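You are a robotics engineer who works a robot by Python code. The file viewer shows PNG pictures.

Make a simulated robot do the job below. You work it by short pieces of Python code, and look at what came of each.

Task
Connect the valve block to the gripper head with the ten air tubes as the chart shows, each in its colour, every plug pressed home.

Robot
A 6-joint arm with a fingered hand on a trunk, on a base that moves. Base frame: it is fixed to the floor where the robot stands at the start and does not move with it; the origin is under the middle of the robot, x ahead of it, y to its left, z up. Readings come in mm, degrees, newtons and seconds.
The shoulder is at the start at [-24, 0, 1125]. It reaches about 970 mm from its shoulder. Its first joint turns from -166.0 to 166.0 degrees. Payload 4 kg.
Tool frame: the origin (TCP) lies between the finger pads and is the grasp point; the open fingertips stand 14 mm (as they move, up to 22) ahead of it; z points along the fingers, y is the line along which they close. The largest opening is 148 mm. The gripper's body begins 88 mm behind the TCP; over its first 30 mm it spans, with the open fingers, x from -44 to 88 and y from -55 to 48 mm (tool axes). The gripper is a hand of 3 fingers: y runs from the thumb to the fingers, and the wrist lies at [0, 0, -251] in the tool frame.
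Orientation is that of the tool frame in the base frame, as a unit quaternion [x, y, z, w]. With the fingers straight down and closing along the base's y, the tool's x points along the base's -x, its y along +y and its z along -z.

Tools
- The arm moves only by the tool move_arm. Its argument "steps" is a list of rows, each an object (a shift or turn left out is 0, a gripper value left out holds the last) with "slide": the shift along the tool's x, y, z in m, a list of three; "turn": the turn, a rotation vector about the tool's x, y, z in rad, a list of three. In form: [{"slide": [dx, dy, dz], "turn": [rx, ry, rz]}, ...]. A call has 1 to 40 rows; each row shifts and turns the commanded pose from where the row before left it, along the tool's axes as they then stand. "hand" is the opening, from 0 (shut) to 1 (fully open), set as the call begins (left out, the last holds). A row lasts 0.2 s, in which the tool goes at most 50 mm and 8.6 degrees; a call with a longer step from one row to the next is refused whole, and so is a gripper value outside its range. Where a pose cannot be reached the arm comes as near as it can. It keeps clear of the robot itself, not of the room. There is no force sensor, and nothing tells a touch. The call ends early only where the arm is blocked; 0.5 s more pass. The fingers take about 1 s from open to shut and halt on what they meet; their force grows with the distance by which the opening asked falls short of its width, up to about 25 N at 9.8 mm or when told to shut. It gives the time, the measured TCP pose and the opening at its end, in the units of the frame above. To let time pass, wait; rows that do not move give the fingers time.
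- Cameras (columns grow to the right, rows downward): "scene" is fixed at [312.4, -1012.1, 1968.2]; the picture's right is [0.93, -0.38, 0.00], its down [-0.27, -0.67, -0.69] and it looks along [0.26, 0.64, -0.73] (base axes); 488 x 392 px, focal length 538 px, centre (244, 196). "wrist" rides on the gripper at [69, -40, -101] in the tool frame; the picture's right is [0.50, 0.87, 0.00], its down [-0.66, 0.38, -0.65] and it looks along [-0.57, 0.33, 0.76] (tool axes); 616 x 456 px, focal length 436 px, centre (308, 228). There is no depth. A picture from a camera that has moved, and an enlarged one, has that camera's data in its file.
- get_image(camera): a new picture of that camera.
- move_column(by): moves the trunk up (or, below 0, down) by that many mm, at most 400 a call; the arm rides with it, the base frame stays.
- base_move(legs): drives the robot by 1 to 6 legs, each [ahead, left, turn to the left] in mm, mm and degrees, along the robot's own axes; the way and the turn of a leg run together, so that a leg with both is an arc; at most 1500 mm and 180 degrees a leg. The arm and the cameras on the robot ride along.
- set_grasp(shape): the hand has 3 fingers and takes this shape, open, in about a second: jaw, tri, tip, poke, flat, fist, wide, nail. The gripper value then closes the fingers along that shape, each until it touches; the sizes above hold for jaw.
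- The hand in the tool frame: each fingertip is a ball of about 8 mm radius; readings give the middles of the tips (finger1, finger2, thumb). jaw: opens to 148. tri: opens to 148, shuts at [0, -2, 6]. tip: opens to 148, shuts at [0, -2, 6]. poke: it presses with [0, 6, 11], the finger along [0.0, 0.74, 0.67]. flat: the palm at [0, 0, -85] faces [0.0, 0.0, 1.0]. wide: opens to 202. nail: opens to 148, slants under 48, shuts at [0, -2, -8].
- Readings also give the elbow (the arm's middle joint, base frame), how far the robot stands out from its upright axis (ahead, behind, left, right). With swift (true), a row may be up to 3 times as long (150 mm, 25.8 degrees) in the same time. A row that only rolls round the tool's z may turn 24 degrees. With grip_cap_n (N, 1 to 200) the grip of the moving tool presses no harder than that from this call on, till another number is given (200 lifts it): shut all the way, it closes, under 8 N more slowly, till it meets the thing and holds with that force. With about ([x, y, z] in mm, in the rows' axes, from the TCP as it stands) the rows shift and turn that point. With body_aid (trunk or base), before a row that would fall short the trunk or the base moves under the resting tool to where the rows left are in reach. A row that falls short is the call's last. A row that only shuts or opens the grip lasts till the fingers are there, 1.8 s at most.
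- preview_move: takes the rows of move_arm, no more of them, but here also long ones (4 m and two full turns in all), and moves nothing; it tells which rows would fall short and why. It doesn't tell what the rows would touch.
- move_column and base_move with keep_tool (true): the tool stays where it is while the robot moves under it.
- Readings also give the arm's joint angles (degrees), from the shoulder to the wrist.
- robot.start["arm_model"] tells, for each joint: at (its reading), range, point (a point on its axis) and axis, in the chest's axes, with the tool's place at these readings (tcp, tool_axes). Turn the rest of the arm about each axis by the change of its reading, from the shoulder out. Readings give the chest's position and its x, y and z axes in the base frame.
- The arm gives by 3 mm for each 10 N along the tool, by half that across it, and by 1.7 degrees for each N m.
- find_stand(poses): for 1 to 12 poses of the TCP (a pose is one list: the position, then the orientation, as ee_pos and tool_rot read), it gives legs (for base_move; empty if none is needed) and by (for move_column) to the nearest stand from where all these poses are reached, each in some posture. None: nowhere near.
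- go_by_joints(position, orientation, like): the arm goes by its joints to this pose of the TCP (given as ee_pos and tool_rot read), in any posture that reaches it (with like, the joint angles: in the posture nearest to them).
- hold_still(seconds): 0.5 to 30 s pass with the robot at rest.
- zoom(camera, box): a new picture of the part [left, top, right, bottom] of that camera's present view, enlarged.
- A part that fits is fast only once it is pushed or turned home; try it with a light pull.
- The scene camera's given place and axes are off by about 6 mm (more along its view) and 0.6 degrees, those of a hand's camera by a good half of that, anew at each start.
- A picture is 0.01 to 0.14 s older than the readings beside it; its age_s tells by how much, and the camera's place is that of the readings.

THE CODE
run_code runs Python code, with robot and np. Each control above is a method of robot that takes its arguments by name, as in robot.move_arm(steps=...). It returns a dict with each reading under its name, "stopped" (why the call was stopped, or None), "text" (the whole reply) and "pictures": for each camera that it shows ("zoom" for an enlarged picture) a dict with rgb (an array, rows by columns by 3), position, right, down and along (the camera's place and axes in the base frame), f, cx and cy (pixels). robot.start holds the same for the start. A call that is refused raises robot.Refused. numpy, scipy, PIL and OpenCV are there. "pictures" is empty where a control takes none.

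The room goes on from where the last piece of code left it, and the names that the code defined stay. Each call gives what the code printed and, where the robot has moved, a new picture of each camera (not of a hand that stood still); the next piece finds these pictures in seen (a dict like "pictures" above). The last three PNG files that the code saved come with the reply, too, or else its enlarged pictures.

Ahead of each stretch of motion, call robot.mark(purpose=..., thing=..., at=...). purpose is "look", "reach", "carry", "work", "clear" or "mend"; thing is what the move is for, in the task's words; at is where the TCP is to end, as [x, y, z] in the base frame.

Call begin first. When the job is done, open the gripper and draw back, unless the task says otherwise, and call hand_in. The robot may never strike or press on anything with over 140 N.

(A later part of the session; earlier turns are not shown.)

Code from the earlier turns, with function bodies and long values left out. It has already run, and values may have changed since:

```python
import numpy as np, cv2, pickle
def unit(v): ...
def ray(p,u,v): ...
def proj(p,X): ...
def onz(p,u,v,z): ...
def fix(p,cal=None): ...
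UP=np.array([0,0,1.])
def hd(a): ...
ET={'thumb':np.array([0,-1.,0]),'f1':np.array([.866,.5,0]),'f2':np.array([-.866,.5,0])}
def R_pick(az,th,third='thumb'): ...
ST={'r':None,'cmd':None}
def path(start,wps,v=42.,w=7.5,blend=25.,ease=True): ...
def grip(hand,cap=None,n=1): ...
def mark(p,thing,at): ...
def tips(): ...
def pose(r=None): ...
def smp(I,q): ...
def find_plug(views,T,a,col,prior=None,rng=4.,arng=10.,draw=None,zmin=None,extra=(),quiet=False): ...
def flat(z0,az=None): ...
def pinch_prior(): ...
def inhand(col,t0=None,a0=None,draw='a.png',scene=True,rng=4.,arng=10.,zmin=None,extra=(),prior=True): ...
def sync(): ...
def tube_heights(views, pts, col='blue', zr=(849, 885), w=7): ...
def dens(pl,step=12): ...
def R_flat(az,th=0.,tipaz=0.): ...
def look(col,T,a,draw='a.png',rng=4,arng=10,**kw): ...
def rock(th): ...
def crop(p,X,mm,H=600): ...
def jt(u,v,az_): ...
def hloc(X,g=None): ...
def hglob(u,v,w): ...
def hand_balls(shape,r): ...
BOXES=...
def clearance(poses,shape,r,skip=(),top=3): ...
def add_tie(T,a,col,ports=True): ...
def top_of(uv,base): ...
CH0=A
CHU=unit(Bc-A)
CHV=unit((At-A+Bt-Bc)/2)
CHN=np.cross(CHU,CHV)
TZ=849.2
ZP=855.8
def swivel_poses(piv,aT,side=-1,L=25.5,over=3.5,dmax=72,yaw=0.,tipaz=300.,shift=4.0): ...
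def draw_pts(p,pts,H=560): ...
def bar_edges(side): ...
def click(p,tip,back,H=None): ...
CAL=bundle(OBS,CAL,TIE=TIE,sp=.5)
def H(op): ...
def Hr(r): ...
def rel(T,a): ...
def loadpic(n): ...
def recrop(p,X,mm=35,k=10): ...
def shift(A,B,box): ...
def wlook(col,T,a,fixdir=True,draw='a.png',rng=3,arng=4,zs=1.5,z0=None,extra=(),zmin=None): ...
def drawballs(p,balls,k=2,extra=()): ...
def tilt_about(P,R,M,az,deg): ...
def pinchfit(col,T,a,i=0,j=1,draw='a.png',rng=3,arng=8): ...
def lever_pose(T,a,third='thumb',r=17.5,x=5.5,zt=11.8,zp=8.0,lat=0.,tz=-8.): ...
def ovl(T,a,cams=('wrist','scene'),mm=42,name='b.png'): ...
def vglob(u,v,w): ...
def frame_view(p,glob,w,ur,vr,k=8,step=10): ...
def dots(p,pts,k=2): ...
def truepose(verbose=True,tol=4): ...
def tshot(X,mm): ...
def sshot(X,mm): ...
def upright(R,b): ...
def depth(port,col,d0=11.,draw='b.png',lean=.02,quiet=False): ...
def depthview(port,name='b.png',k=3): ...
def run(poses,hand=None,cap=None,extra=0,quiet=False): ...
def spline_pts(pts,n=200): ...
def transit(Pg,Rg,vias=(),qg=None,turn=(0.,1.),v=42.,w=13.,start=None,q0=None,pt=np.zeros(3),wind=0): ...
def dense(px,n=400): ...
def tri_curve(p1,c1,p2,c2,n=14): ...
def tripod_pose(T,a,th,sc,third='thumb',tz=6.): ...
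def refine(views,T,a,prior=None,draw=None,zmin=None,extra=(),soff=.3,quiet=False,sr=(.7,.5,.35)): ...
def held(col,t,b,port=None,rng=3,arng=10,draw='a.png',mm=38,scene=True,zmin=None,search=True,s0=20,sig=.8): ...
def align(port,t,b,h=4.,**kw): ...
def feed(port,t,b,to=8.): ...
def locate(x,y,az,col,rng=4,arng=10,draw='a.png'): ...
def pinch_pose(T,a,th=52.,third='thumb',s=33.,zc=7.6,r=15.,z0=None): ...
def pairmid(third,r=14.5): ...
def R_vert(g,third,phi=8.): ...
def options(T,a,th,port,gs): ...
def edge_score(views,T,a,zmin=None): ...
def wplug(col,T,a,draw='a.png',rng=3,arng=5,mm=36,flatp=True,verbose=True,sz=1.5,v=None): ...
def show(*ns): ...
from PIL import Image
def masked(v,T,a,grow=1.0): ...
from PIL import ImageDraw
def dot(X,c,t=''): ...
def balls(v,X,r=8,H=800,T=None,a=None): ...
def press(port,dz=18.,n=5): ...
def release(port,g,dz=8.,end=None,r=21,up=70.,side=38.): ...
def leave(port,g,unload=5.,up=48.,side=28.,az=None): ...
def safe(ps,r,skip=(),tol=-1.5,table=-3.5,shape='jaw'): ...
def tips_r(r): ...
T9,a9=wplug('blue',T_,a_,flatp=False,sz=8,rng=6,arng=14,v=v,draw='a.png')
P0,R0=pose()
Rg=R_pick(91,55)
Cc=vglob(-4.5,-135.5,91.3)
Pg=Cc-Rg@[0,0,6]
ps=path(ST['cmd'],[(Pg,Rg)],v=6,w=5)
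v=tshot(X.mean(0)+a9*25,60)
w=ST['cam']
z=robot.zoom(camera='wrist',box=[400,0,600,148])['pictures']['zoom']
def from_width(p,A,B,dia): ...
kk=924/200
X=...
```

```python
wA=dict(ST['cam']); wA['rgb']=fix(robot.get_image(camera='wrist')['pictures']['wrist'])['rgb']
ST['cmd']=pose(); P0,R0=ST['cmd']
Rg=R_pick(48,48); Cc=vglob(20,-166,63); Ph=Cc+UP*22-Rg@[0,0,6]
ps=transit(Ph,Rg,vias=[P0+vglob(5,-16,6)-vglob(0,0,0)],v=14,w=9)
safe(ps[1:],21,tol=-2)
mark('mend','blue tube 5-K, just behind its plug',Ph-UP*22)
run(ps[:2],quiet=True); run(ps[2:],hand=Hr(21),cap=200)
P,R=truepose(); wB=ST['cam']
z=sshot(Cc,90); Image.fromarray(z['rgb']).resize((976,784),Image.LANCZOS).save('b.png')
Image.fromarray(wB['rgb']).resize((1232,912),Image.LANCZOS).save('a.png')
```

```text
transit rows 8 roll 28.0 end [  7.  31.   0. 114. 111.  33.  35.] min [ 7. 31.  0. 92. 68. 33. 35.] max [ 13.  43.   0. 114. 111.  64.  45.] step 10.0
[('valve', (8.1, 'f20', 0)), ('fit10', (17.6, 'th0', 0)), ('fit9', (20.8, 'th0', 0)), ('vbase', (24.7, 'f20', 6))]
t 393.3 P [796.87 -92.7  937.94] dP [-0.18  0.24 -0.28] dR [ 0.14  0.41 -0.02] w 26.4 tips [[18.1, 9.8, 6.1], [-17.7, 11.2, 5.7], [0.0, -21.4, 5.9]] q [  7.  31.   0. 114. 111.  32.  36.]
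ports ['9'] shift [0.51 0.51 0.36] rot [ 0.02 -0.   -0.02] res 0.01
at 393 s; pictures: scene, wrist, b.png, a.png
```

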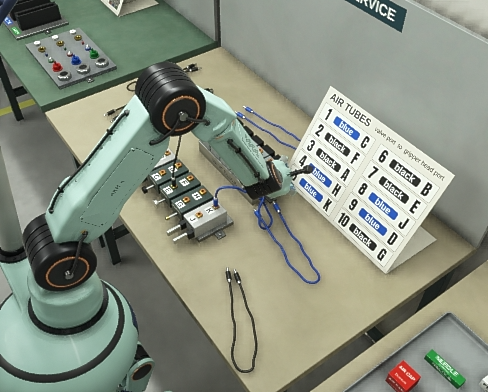

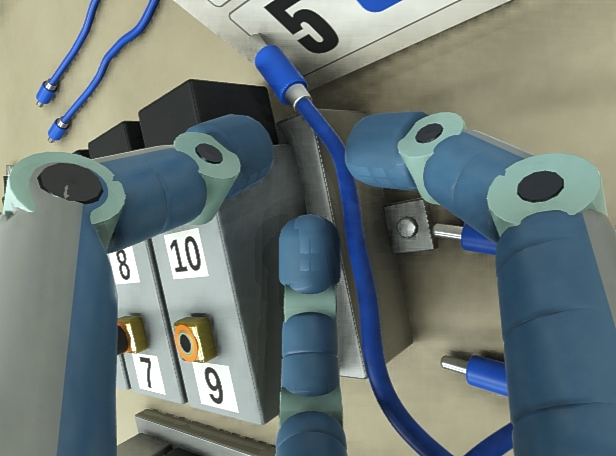

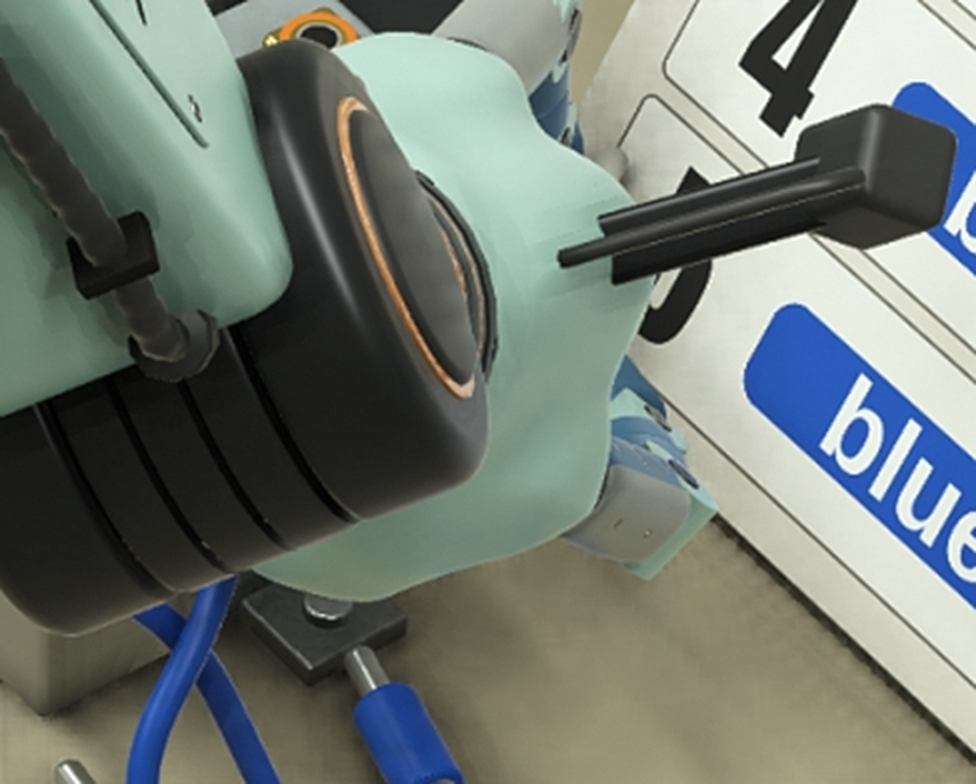

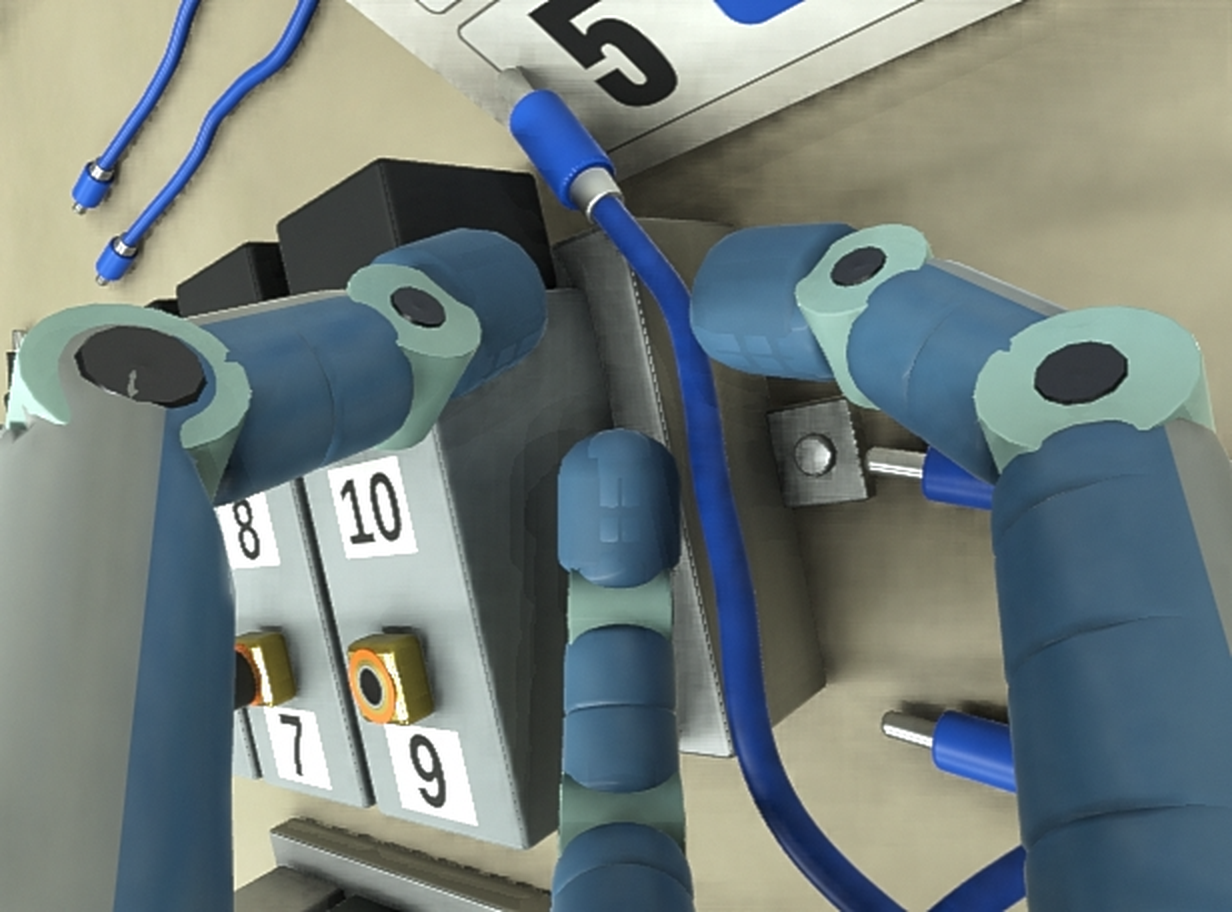

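```python
cB=np.array([(606,208),(636,245),(668,286),(690,335),(700,390),(710,460),(727,550),(740,640),(752,730),(775,805),(820,870),(868,910)])/2
cA=np.array([(487,22),(487,50),(485,90),(478,130),(462,172),(438,215),(410,258),(385,305),(366,350),(359,385),(362,420),(372,452)])
for o in tri_curve(wB,cB,wA,cA,n=26): print([hloc(x,CAL['V']).round(1).tolist() for x in o])
F=vglob(56,-139.5,48.7); a_=unit(hd(42)); T_=F+a_*45
Ta,aa_=wplug('blue',T_,a_,flatp=False,sz=4,rng=5,arng=14); print(hloc(Ta,CAL['V']),hloc(Ta-aa_*45,CAL['V'])); print(hloc(tips(),CAL['V']))
```

```text
[]
[[48.8, -144.6, 49.8]]
[[42.8, -148.3, 49.8]]
[[38.0, -151.2, 49.8]]
[[31.7, -155.8, 52.8]]
[[25.4, -160.5, 57.8]]
[[19.4, -164.2, 62.8]]
[[14.8, -166.2, 66.8]]
[[9.2, -167.9, 68.8]]
[[3.9, -168.6, 70.8]]
[[-1.2, -168.4, 70.8]]
[[-6.3, -168.2, 70.8]]
[[-10.4, -168.3, 70.8]]
[[-15.8, -169.0, 71.8]]
[[-20.4, -171.0, 74.8]]
[[-23.7, -172.2, 77.8]]
[[-27.4, -174.4, 81.8]]
[[-30.0, -176.9, 85.8]]
[[-32.7, -179.3, 88.8]]
[[-35.6, -182.7, 93.8]]
[[-35.8, -187.8, 99.8], [-24.0, -203.0, 119.8]]
[]
[]
[]
[]
[]
[(80.6, -1.8), (80.6, -1.8), (80.6, -1.8), (80.5, -1.8), (80.5, -1.8)]
plug [858.33 -23.9  892.55] (47.6, -8.2) offset [-1.98 -0.18 -1.77]
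f1: s 97.4 lat -19.1 up 20.5 z 77.6 | f2: s 98.8 lat 16.7 up 19.8 z 77.1 | th: s 80.3 lat -1.0 up 46.6 z 101.0 r [20.6 20.9 21.4] tz [6.1 5.7 5.9]
[  92.16 -115.89   43.35] [  55.22 -140.77   49.8 ]
[[  25.27 -183.91   77.61]
 [   4.07 -155.03   77.1 ]
 [  32.34 -157.38  101.  ]]
at 393 s; pictures: a.png
```

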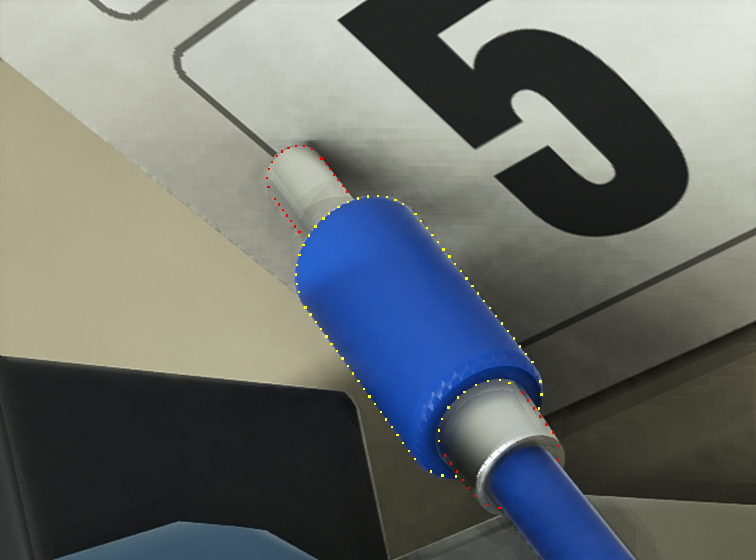

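```python
def tube3d(p,px,dia=6.,n=12,half=5.5,d0=130.):
    """points of a tube from one picture: px is a rough centre line; the distance comes from the width"""
    C=dense(px,400); im=cv2.GaussianBlur(np.sqrt(p['rgb'].astype(np.float32)+8)*14,(0,0),1.); out=[]
    for i in np.linspace(8,391,n).astype(int):
        tg=unit(C[i+6]-C[i-6]); nn=np.array([-tg[1],tg[0]]); sc=p['f']/d0; ts=np.arange(-half*sc,half*sc,.25); E=[]
        pr=sum(smp(im,(C[i]+tg*k+ts[:,None]*nn-.5)[None])[0] for k in range(-3,4))/7
        g=np.linalg.norm(pr[4:]-pr[:-4],axis=1); tt=ts[2:-2]
        for sg in (-1,1):
            m=sg*tt>1.5*sc; j=np.argmax(g*m); k0,k1=max(j-6,0),min(j+7,len(g)); w_=np.clip(g[k0:k1]-.5*g[j],0,None); E.append(C[i]+nn*(w_@tt[k0:k1]/w_.sum()))
        r1,r2=ray(p,*E[0]),ray(p,*E[1]); nr=unit(np.cross(ray(p,*C[i]),ray(p,*(C[i]+tg)))); ang=abs(np.arcsin(r1@nr)-np.arcsin(r2@nr))
        out.append(p['position']+unit(r1+r2)*dia/2/np.sin(ang/2))
    return np.array(out)
zz=tshot(vglob(22,-162,60),48); cz=np.array([proj(zz,wB['position']+ray(wB,*q)*100) for q in cB[:7]])
for x in tube3d(zz,cz,n=14,d0=150): print(hloc(x,CAL['V']).round(1))
im=Image.fromarray(zz['rgb']); d=ImageDraw.Draw(im); [d.ellipse([u-2,v_-2,u+2,v_+2],fill=(255,0,0)) for u,v_ in cz]; im.save('a.png')
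```

```text
[  53.3 -142.5   50.4]
[  50.6 -137.6   40.7]
[  43.2 -148.2   50.1]
[  31.  -179.1   89.3]
[  34.2 -147.7   42.6]
[  30.6 -134.4   23.3]
[  23.6 -145.6   38.3]
[  17.4 -159.1   56.6]
[  12.6 -159.9   58.1]
[   7.9 -165.    65.5]
[   3.7 -167.1   69.1]
[  -0.8 -167.8   70.5]
[  -4.9 -169.1   72.2]
[  -9.4 -169.4   72.4]
at 393 s; pictures: a.png
```

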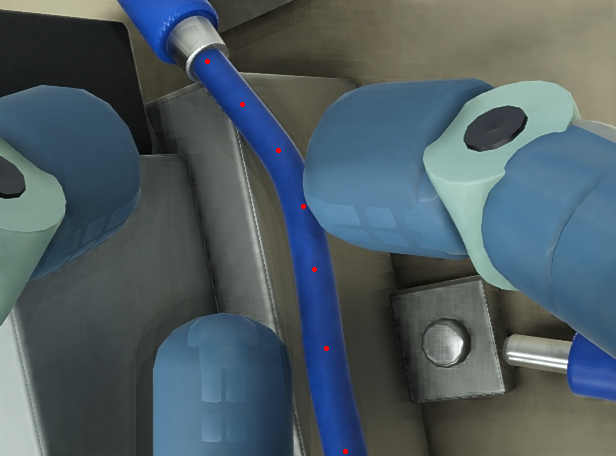

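```python
ST['cmd']=pose(); P0,R0=ST['cmd']
Rg=R_pick(43,42); Cc=vglob(19.5,-163,59.5); Pg=Cc-Rg@[0,0,6]
ps=path(ST['cmd'],[(Pg,Rg)],v=9,w=5)
safe(ps,18.5,tol=-1.5)
mark('reach','blue tube 5-K, just behind its plug',Pg)
run(ps,hand=Hr(18.5))
P,R=truepose(); wC=ST['cam']; X=tips(); print(hloc(X,CAL['V']))
v=tshot(X.mean(0),50); balls(v,X,H=912).save('a.png')
```

```text
[('vbase', (2.7, 'f20', 4)), ('valve', (11.9, 'f22', 4)), ('fit9', (30.3, 'f22', 4)), ('fit10', (34.6, 'th0', 4))]
t 394.7 P [795.67 -88.96 911.08] dP [-0.24  0.6  -2.07] dR [ 0.12 -0.14  0.17] w 20.6 tips [[15.7, 9.6, 5.6], [-15.7, 8.5, 6.0], [-0.5, -18.1, 5.9]] q [  3.  33.   0. 113. 115.  24.  38.]
ports ['9'] shift [0.12 0.79 1.39] rot [ 0.04  0.02 -0.02] res 0.02
[[  21.03 -178.89   52.66]
 [   6.51 -151.03   53.12]
 [  31.1  -154.6    71.06]]
at 395 s; pictures: scene, wrist, a.png
```

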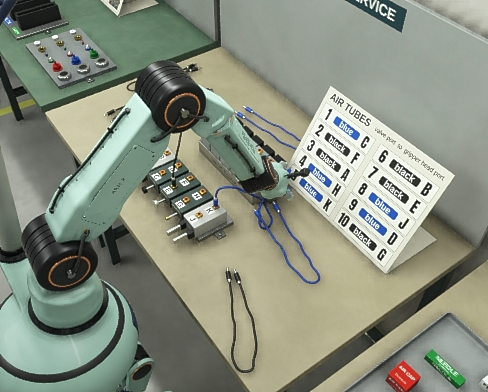

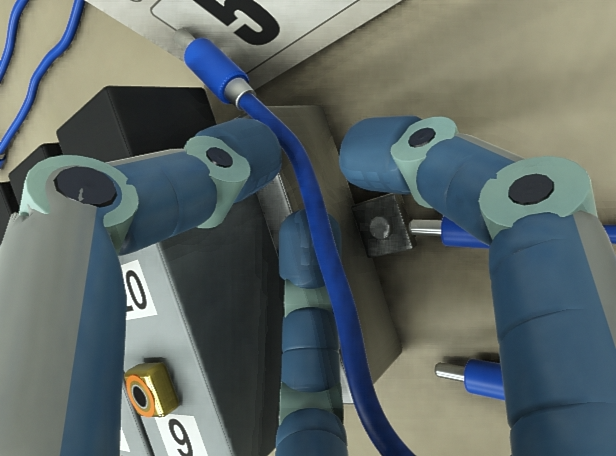

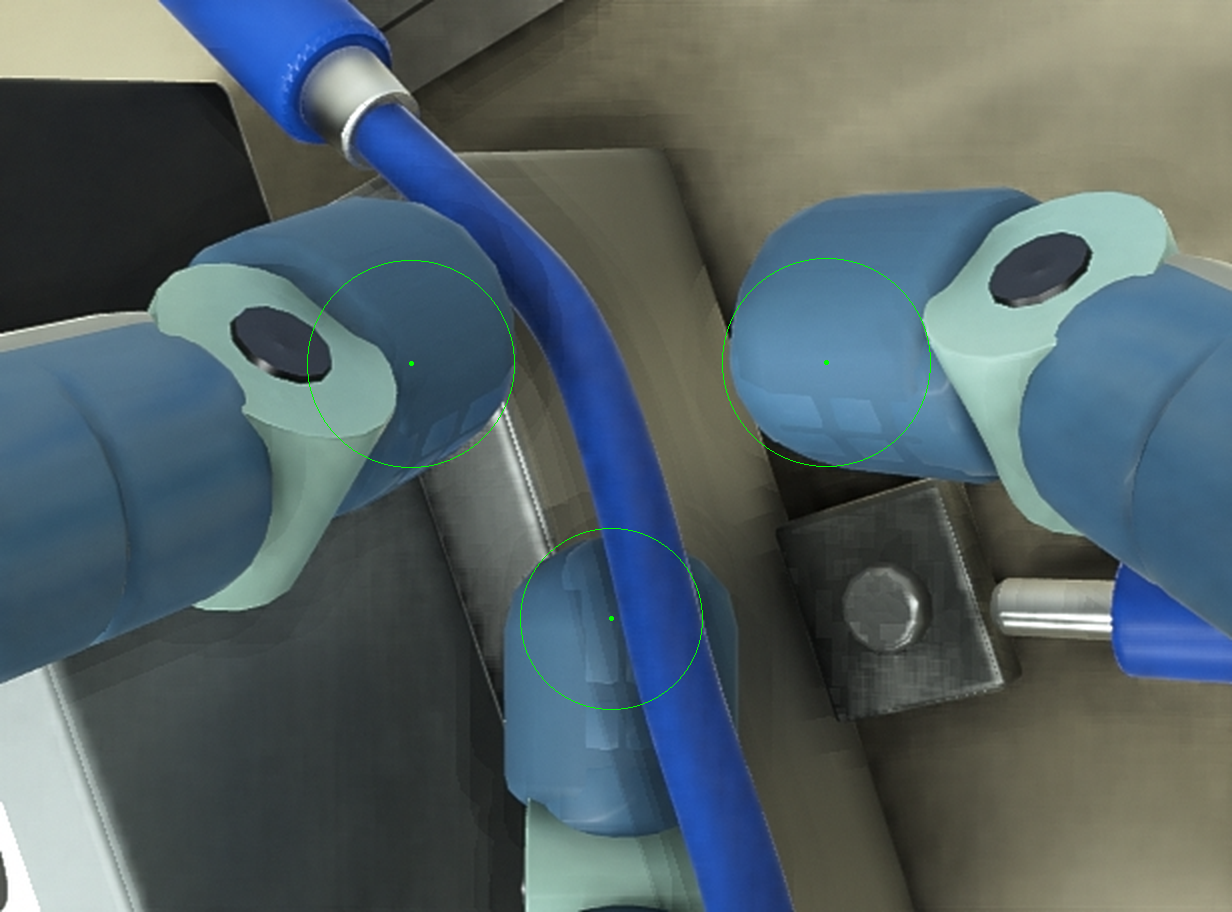

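```python
for n in ['pose','tips','run','path','transit','grip','H','Hr','mark','R_pick','R_ins','R_vert','pinch_pose','pairmid','tripod_pose','tilt_about','upright','align','feed','press','release','leave','options','clearance','safe']:
    try: show(n)
    except Exception as e: print(n,e)
print(pose()); print(tips())
```

```text
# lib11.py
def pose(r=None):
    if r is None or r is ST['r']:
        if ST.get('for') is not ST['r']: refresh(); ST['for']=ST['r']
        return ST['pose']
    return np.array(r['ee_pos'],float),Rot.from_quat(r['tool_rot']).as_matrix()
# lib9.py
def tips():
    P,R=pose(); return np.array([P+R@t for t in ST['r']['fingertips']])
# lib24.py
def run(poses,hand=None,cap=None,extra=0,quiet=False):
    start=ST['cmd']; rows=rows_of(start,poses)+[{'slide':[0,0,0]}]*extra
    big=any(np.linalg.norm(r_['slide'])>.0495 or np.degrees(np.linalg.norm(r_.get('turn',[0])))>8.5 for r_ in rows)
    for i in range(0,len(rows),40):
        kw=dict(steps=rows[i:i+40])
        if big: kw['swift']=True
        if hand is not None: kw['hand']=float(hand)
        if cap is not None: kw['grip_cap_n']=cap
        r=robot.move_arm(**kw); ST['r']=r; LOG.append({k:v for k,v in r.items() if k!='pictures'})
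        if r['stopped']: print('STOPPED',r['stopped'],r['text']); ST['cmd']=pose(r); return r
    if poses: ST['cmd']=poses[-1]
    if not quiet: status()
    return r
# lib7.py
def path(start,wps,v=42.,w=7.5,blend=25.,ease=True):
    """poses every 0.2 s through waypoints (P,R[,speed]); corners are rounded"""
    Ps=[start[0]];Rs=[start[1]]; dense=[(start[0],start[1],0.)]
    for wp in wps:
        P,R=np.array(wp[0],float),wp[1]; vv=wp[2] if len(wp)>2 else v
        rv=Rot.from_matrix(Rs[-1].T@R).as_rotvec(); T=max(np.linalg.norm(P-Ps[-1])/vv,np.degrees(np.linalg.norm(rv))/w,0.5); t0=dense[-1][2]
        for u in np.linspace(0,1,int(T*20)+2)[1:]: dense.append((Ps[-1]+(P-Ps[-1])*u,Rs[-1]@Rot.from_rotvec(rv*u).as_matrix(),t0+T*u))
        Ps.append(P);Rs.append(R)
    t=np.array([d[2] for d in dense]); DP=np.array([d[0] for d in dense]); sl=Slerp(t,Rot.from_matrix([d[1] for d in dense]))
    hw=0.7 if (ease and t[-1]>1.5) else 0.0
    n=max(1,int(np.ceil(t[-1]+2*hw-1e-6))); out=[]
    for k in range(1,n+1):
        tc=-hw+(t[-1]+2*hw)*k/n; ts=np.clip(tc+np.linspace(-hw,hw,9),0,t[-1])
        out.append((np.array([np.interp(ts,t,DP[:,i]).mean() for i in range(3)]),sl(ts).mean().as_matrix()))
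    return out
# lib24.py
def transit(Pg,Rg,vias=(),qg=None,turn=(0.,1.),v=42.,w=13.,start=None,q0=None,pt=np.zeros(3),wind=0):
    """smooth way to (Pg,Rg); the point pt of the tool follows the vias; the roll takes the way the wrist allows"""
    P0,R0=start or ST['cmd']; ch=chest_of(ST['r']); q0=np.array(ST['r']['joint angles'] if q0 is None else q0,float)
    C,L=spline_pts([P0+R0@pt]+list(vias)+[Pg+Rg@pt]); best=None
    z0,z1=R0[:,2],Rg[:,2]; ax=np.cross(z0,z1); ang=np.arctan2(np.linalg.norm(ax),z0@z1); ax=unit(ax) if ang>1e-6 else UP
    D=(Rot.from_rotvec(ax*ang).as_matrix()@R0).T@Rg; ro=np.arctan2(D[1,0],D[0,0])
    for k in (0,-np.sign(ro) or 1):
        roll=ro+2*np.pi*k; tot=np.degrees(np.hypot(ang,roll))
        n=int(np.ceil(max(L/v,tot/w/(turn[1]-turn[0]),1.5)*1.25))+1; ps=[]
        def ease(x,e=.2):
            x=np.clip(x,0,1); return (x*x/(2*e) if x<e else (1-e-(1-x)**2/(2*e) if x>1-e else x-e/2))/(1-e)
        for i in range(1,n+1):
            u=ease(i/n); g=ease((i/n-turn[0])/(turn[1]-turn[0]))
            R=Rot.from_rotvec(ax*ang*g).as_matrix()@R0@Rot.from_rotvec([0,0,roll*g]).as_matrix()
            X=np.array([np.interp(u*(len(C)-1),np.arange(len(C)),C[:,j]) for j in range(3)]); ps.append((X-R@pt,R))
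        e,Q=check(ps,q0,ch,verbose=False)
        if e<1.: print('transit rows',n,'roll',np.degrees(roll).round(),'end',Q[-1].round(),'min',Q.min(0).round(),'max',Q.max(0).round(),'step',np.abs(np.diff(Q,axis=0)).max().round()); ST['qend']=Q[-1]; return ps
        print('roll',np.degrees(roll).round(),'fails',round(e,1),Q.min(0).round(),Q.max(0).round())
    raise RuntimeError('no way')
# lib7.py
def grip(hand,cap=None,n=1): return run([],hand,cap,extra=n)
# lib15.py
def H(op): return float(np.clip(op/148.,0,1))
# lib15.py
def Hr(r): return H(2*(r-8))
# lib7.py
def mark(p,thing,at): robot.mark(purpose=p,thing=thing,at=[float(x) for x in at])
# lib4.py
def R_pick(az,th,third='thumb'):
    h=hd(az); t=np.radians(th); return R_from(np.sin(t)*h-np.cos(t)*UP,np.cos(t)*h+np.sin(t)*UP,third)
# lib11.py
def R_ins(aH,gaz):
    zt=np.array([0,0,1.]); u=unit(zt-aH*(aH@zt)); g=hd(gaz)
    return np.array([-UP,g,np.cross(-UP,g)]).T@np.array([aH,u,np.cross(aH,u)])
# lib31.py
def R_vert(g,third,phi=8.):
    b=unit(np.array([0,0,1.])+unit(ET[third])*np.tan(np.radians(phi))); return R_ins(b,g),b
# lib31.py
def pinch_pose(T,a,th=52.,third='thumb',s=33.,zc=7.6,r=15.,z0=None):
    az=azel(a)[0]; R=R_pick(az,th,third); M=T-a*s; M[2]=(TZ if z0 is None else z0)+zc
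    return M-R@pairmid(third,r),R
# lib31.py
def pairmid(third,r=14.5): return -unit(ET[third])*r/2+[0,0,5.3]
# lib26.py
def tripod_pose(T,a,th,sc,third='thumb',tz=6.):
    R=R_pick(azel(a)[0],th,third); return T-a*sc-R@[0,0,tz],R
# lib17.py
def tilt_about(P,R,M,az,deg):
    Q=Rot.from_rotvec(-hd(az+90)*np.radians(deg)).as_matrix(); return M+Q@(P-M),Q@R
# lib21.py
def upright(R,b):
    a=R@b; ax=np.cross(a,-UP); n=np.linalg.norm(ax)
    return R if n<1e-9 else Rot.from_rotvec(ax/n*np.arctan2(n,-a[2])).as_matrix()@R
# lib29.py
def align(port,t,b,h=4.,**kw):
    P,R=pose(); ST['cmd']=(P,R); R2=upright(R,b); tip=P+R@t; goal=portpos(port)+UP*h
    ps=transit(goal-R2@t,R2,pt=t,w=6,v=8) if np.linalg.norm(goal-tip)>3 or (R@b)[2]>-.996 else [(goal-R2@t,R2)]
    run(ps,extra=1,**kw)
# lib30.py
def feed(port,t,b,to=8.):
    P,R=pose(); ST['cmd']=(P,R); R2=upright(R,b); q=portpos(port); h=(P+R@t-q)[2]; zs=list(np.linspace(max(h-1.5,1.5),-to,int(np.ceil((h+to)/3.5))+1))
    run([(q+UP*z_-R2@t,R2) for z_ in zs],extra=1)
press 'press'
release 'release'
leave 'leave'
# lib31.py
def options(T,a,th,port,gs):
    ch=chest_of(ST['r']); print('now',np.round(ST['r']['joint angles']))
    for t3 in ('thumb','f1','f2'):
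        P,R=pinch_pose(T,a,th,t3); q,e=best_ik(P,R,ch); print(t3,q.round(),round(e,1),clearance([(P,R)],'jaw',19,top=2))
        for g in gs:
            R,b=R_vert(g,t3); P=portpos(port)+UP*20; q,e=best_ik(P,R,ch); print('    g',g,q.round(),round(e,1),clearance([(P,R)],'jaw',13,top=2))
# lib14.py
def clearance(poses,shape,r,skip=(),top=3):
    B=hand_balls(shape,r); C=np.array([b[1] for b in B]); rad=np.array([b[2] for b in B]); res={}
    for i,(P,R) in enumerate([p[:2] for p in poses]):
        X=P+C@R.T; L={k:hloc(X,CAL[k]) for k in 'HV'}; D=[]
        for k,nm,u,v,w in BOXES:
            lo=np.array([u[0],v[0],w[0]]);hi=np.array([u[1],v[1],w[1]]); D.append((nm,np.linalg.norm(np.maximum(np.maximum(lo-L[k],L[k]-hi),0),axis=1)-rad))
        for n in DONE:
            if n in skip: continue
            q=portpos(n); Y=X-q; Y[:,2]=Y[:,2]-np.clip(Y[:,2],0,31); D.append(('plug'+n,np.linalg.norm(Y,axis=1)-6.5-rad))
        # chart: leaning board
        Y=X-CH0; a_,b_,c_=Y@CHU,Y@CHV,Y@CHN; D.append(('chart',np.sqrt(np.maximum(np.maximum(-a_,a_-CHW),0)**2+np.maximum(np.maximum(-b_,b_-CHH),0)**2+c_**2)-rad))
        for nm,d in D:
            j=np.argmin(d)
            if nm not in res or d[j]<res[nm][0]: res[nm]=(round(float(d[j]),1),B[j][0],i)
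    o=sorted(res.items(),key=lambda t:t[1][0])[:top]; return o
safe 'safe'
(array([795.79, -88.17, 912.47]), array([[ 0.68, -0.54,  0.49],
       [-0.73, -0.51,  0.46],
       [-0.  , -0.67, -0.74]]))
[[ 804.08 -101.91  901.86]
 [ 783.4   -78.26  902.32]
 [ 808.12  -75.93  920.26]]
at 395 s; pictures: none, as the robot has not moved
```

```python
import inspect,glob,os,re
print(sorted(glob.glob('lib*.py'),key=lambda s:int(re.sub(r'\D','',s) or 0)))
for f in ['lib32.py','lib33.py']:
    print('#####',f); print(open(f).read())
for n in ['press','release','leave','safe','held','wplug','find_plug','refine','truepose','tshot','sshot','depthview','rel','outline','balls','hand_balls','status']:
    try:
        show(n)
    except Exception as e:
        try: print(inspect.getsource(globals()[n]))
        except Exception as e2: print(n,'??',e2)
print(ET, BOXES)
```

```text
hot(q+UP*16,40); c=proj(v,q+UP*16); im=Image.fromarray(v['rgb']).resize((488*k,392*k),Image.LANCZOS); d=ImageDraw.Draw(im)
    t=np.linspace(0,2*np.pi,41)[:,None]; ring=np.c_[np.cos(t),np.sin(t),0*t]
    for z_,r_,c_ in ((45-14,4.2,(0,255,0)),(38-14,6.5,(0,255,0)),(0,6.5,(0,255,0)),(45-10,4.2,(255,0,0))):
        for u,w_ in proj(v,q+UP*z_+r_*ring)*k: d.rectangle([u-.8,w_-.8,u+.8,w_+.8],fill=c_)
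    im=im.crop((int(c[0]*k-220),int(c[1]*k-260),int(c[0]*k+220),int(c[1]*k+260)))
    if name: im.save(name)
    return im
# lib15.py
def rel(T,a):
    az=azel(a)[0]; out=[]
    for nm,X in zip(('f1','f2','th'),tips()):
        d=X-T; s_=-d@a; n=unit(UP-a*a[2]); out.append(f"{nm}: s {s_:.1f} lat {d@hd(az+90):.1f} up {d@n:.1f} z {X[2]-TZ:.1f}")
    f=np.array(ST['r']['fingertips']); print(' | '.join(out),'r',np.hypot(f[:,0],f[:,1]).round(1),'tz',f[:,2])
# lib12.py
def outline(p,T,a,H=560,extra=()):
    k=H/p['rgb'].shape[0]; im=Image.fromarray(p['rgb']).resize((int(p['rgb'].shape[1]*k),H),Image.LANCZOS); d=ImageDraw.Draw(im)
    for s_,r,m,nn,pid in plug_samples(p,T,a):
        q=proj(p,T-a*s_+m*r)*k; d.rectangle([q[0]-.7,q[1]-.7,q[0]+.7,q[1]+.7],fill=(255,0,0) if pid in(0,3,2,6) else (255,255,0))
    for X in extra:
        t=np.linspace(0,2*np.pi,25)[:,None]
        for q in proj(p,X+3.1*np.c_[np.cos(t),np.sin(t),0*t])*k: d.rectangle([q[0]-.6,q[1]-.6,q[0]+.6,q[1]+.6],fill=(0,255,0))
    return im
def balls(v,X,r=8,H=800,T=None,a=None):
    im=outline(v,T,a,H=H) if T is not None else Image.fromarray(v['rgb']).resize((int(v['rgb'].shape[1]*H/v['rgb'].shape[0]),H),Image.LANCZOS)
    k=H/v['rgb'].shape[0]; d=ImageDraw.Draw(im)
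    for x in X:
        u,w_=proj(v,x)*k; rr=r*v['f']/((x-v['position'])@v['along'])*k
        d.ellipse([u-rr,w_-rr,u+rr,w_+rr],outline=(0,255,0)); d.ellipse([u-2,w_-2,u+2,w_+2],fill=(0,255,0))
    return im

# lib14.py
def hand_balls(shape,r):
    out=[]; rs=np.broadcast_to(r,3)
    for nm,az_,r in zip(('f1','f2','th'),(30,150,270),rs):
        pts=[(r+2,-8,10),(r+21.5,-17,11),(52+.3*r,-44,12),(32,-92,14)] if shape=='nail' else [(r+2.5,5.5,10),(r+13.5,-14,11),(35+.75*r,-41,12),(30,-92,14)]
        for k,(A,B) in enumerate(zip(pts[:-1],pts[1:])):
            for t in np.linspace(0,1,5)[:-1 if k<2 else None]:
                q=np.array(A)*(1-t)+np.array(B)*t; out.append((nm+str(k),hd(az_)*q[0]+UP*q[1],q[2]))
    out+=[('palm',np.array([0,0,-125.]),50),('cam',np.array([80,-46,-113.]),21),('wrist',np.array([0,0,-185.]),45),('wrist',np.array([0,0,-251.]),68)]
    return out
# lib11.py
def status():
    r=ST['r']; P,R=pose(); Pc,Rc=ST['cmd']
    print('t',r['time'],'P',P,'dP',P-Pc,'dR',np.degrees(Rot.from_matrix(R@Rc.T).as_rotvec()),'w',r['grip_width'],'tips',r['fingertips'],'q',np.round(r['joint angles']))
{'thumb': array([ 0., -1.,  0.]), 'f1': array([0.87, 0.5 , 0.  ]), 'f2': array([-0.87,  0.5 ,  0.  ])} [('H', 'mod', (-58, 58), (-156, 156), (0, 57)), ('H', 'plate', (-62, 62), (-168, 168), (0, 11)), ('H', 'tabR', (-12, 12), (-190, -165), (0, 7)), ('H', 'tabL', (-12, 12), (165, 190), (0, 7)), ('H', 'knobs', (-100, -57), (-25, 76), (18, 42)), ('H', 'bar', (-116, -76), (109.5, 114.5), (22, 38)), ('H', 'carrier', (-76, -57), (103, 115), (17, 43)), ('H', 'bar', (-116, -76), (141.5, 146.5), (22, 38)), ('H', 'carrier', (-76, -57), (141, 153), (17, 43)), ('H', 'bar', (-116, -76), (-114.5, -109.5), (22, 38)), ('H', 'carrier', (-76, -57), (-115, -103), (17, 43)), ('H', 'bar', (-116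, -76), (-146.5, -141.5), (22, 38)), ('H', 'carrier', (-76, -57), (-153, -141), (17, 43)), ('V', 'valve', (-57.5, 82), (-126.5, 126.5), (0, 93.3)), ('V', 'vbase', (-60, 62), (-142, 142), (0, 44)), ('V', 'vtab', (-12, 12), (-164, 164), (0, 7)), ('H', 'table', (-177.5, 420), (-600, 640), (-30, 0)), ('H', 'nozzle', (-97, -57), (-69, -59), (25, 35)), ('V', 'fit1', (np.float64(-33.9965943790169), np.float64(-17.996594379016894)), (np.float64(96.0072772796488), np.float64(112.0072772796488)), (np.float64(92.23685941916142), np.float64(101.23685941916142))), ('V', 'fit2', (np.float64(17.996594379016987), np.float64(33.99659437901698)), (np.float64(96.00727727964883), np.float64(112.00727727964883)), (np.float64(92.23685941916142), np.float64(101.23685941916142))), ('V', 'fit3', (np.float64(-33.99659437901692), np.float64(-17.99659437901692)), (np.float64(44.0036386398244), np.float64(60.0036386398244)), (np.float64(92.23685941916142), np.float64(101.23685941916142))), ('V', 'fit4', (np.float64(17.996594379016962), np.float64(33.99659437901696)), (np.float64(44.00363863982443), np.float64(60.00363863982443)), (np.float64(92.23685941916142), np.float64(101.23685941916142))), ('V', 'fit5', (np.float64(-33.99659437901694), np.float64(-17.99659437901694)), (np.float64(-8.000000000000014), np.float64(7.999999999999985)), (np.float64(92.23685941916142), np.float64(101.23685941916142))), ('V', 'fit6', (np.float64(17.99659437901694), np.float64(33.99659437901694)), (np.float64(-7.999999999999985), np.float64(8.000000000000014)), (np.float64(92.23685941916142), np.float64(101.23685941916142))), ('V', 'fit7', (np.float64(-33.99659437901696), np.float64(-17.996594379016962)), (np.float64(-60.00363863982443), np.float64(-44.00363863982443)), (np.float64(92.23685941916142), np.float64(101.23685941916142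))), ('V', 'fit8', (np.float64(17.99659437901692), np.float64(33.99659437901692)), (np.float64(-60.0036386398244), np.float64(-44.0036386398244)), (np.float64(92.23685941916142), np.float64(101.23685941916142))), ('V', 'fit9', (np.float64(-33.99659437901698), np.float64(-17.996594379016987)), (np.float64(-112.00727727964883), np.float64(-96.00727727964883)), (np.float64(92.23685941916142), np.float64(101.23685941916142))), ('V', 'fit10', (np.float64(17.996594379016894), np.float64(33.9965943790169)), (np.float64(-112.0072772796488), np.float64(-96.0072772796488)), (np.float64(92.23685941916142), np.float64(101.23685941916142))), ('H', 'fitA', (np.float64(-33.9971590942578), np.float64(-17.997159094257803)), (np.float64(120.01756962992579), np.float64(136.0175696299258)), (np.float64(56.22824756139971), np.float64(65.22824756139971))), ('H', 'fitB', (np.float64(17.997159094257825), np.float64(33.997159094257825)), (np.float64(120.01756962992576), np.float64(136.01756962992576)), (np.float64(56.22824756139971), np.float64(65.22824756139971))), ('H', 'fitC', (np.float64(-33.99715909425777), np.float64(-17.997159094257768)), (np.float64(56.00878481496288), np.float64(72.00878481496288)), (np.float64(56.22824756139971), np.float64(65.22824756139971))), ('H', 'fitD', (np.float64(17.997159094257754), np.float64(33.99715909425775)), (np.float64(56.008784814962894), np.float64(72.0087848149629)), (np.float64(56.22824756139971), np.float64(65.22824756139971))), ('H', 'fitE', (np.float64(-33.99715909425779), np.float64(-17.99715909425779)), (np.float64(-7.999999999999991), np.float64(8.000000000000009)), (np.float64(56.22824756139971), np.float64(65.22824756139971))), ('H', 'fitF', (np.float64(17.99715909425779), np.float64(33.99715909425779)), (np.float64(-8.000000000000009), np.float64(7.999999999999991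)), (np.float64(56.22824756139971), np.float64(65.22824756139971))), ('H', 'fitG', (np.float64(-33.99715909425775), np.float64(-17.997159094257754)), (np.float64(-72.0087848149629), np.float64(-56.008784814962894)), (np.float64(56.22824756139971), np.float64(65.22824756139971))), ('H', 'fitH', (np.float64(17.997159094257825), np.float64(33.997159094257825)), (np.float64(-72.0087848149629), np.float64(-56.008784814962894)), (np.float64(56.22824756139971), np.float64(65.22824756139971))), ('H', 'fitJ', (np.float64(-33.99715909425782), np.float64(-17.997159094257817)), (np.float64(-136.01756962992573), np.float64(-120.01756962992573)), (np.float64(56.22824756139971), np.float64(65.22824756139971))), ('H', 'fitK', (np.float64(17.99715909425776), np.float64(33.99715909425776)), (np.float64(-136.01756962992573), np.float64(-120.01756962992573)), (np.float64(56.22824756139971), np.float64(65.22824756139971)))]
at 395 s; pictures: none, as the robot has not moved
```

```python
for n in ['held','wplug','find_plug','truepose','tshot','sshot','best_ik','check','tri_curve','tube3d','scene_tiles','ortho']:
    try:
        show(n)
    except Exception as e:
        print(n,'??',e)
```

```text
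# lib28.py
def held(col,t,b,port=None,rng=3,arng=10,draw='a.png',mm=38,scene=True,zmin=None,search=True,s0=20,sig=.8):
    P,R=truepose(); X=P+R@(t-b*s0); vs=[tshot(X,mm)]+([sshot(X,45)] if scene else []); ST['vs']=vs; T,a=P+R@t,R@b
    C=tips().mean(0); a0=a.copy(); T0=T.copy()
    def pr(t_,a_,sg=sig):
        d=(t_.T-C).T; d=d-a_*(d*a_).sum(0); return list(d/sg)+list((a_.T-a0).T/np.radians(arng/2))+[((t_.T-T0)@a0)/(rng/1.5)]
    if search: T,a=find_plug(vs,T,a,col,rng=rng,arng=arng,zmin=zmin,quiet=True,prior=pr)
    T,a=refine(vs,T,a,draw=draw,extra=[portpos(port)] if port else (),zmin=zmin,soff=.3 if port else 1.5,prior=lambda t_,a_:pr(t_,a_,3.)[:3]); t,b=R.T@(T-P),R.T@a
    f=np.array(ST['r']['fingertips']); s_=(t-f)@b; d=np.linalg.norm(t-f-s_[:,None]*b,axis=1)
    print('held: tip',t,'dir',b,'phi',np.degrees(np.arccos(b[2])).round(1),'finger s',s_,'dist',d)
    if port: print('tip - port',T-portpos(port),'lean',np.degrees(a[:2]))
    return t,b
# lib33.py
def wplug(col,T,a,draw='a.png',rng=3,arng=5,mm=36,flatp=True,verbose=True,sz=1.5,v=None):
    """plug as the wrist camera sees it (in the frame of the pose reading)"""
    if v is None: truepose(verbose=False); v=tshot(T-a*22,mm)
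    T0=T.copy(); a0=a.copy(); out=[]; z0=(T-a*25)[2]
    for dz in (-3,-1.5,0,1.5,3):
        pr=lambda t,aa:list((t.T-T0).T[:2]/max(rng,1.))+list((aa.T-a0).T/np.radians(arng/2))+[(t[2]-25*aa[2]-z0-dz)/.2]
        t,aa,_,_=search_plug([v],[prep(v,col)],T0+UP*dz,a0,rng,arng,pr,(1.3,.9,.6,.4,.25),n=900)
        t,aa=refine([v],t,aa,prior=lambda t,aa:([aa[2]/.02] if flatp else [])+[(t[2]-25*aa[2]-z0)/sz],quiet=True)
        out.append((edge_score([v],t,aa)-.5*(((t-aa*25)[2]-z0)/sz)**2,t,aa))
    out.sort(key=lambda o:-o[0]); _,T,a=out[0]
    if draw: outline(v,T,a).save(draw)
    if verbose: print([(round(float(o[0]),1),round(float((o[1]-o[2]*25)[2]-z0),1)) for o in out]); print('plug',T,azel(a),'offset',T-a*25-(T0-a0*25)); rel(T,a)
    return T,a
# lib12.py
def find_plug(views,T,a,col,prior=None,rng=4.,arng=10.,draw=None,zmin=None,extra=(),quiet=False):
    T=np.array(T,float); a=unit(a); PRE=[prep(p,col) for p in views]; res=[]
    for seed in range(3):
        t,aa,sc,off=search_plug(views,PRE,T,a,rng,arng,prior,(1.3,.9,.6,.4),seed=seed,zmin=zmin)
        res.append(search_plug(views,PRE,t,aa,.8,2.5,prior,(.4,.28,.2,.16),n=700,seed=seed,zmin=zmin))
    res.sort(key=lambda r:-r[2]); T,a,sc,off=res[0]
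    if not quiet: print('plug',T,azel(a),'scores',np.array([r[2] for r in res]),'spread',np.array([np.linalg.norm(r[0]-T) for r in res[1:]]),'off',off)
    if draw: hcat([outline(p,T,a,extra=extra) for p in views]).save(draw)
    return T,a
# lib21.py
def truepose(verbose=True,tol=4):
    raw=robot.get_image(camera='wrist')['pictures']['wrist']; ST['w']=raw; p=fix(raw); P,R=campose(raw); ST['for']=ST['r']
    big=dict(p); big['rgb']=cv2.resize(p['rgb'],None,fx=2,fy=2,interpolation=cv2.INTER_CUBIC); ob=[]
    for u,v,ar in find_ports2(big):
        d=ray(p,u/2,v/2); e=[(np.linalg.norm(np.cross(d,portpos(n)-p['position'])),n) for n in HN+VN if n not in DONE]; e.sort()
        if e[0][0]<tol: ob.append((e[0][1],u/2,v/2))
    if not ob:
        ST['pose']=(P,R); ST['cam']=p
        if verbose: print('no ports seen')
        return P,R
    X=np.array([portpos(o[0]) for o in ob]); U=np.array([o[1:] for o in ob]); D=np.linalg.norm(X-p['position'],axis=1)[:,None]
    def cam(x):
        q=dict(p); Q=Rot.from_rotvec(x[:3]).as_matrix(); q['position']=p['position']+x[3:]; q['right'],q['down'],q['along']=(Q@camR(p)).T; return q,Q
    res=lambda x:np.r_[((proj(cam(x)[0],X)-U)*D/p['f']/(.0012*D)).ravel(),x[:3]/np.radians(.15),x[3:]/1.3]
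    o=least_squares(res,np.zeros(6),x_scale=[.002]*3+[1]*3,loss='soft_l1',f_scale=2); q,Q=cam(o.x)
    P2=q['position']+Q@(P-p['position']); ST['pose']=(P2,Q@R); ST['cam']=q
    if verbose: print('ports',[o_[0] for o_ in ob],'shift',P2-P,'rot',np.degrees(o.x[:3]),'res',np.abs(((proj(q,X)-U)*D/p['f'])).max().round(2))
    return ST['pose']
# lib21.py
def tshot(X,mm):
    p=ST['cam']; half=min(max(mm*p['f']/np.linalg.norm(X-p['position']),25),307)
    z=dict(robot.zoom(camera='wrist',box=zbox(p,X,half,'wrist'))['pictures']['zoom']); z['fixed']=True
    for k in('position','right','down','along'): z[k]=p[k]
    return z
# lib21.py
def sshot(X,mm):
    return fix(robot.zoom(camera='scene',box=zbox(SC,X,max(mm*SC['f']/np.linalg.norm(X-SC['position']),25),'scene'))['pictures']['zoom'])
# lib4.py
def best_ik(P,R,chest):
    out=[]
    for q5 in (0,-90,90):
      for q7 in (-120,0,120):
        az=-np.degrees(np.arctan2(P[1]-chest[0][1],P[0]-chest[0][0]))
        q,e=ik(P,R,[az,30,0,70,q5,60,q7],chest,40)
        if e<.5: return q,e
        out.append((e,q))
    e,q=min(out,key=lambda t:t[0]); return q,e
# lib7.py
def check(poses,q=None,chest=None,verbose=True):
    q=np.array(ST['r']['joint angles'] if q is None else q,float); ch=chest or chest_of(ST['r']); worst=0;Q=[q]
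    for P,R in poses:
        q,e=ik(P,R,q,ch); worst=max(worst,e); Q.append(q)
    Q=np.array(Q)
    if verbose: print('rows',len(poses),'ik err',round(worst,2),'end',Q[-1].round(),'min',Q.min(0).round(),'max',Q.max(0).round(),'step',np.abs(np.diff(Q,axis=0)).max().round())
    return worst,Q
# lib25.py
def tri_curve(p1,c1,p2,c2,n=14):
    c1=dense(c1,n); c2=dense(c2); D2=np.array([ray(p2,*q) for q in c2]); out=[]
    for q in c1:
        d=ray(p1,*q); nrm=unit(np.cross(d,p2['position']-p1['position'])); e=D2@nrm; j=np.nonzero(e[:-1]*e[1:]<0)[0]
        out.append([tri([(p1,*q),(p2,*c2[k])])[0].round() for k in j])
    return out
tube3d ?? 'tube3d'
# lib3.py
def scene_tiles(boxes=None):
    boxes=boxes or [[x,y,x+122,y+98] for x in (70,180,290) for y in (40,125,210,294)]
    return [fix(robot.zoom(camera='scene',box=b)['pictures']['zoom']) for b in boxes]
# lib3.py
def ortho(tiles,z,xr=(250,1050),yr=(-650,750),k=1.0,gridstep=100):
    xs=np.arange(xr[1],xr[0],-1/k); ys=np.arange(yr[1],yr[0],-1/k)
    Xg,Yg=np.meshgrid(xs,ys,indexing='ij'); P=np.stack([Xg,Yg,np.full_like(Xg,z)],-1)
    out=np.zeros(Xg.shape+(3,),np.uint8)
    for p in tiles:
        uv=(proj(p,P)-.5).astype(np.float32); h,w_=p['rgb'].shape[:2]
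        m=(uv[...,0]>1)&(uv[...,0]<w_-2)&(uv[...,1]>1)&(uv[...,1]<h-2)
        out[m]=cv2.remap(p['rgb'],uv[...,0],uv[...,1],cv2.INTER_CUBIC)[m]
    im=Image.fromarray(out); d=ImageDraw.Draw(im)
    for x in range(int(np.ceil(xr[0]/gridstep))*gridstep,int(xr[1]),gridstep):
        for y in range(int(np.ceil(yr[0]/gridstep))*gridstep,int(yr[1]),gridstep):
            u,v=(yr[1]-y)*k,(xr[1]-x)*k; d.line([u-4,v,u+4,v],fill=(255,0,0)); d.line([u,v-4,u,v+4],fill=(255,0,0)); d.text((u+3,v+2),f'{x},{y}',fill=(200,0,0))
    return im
at 395 s; pictures: none, as the robot has not moved
```

```python
s=robot.get_image(camera='scene')['pictures']['scene']; w=robot.get_image(camera='wrist')['pictures']['wrist']
Image.fromarray(s['rgb']).resize((1220,980),Image.LANCZOS).save('a.png'); Image.fromarray(w['rgb']).resize((1232,912),Image.LANCZOS).save('b.png')
v=sshot(np.array([760,-80,930.]),300); Image.fromarray(v['rgb']).resize((1000,int(1000*v['rgb'].shape[0]/v['rgb'].shape[1])),Image.LANCZOS).save('c.png')
```

```text
at 395 s; pictures: a.png, b.png, c.png
```

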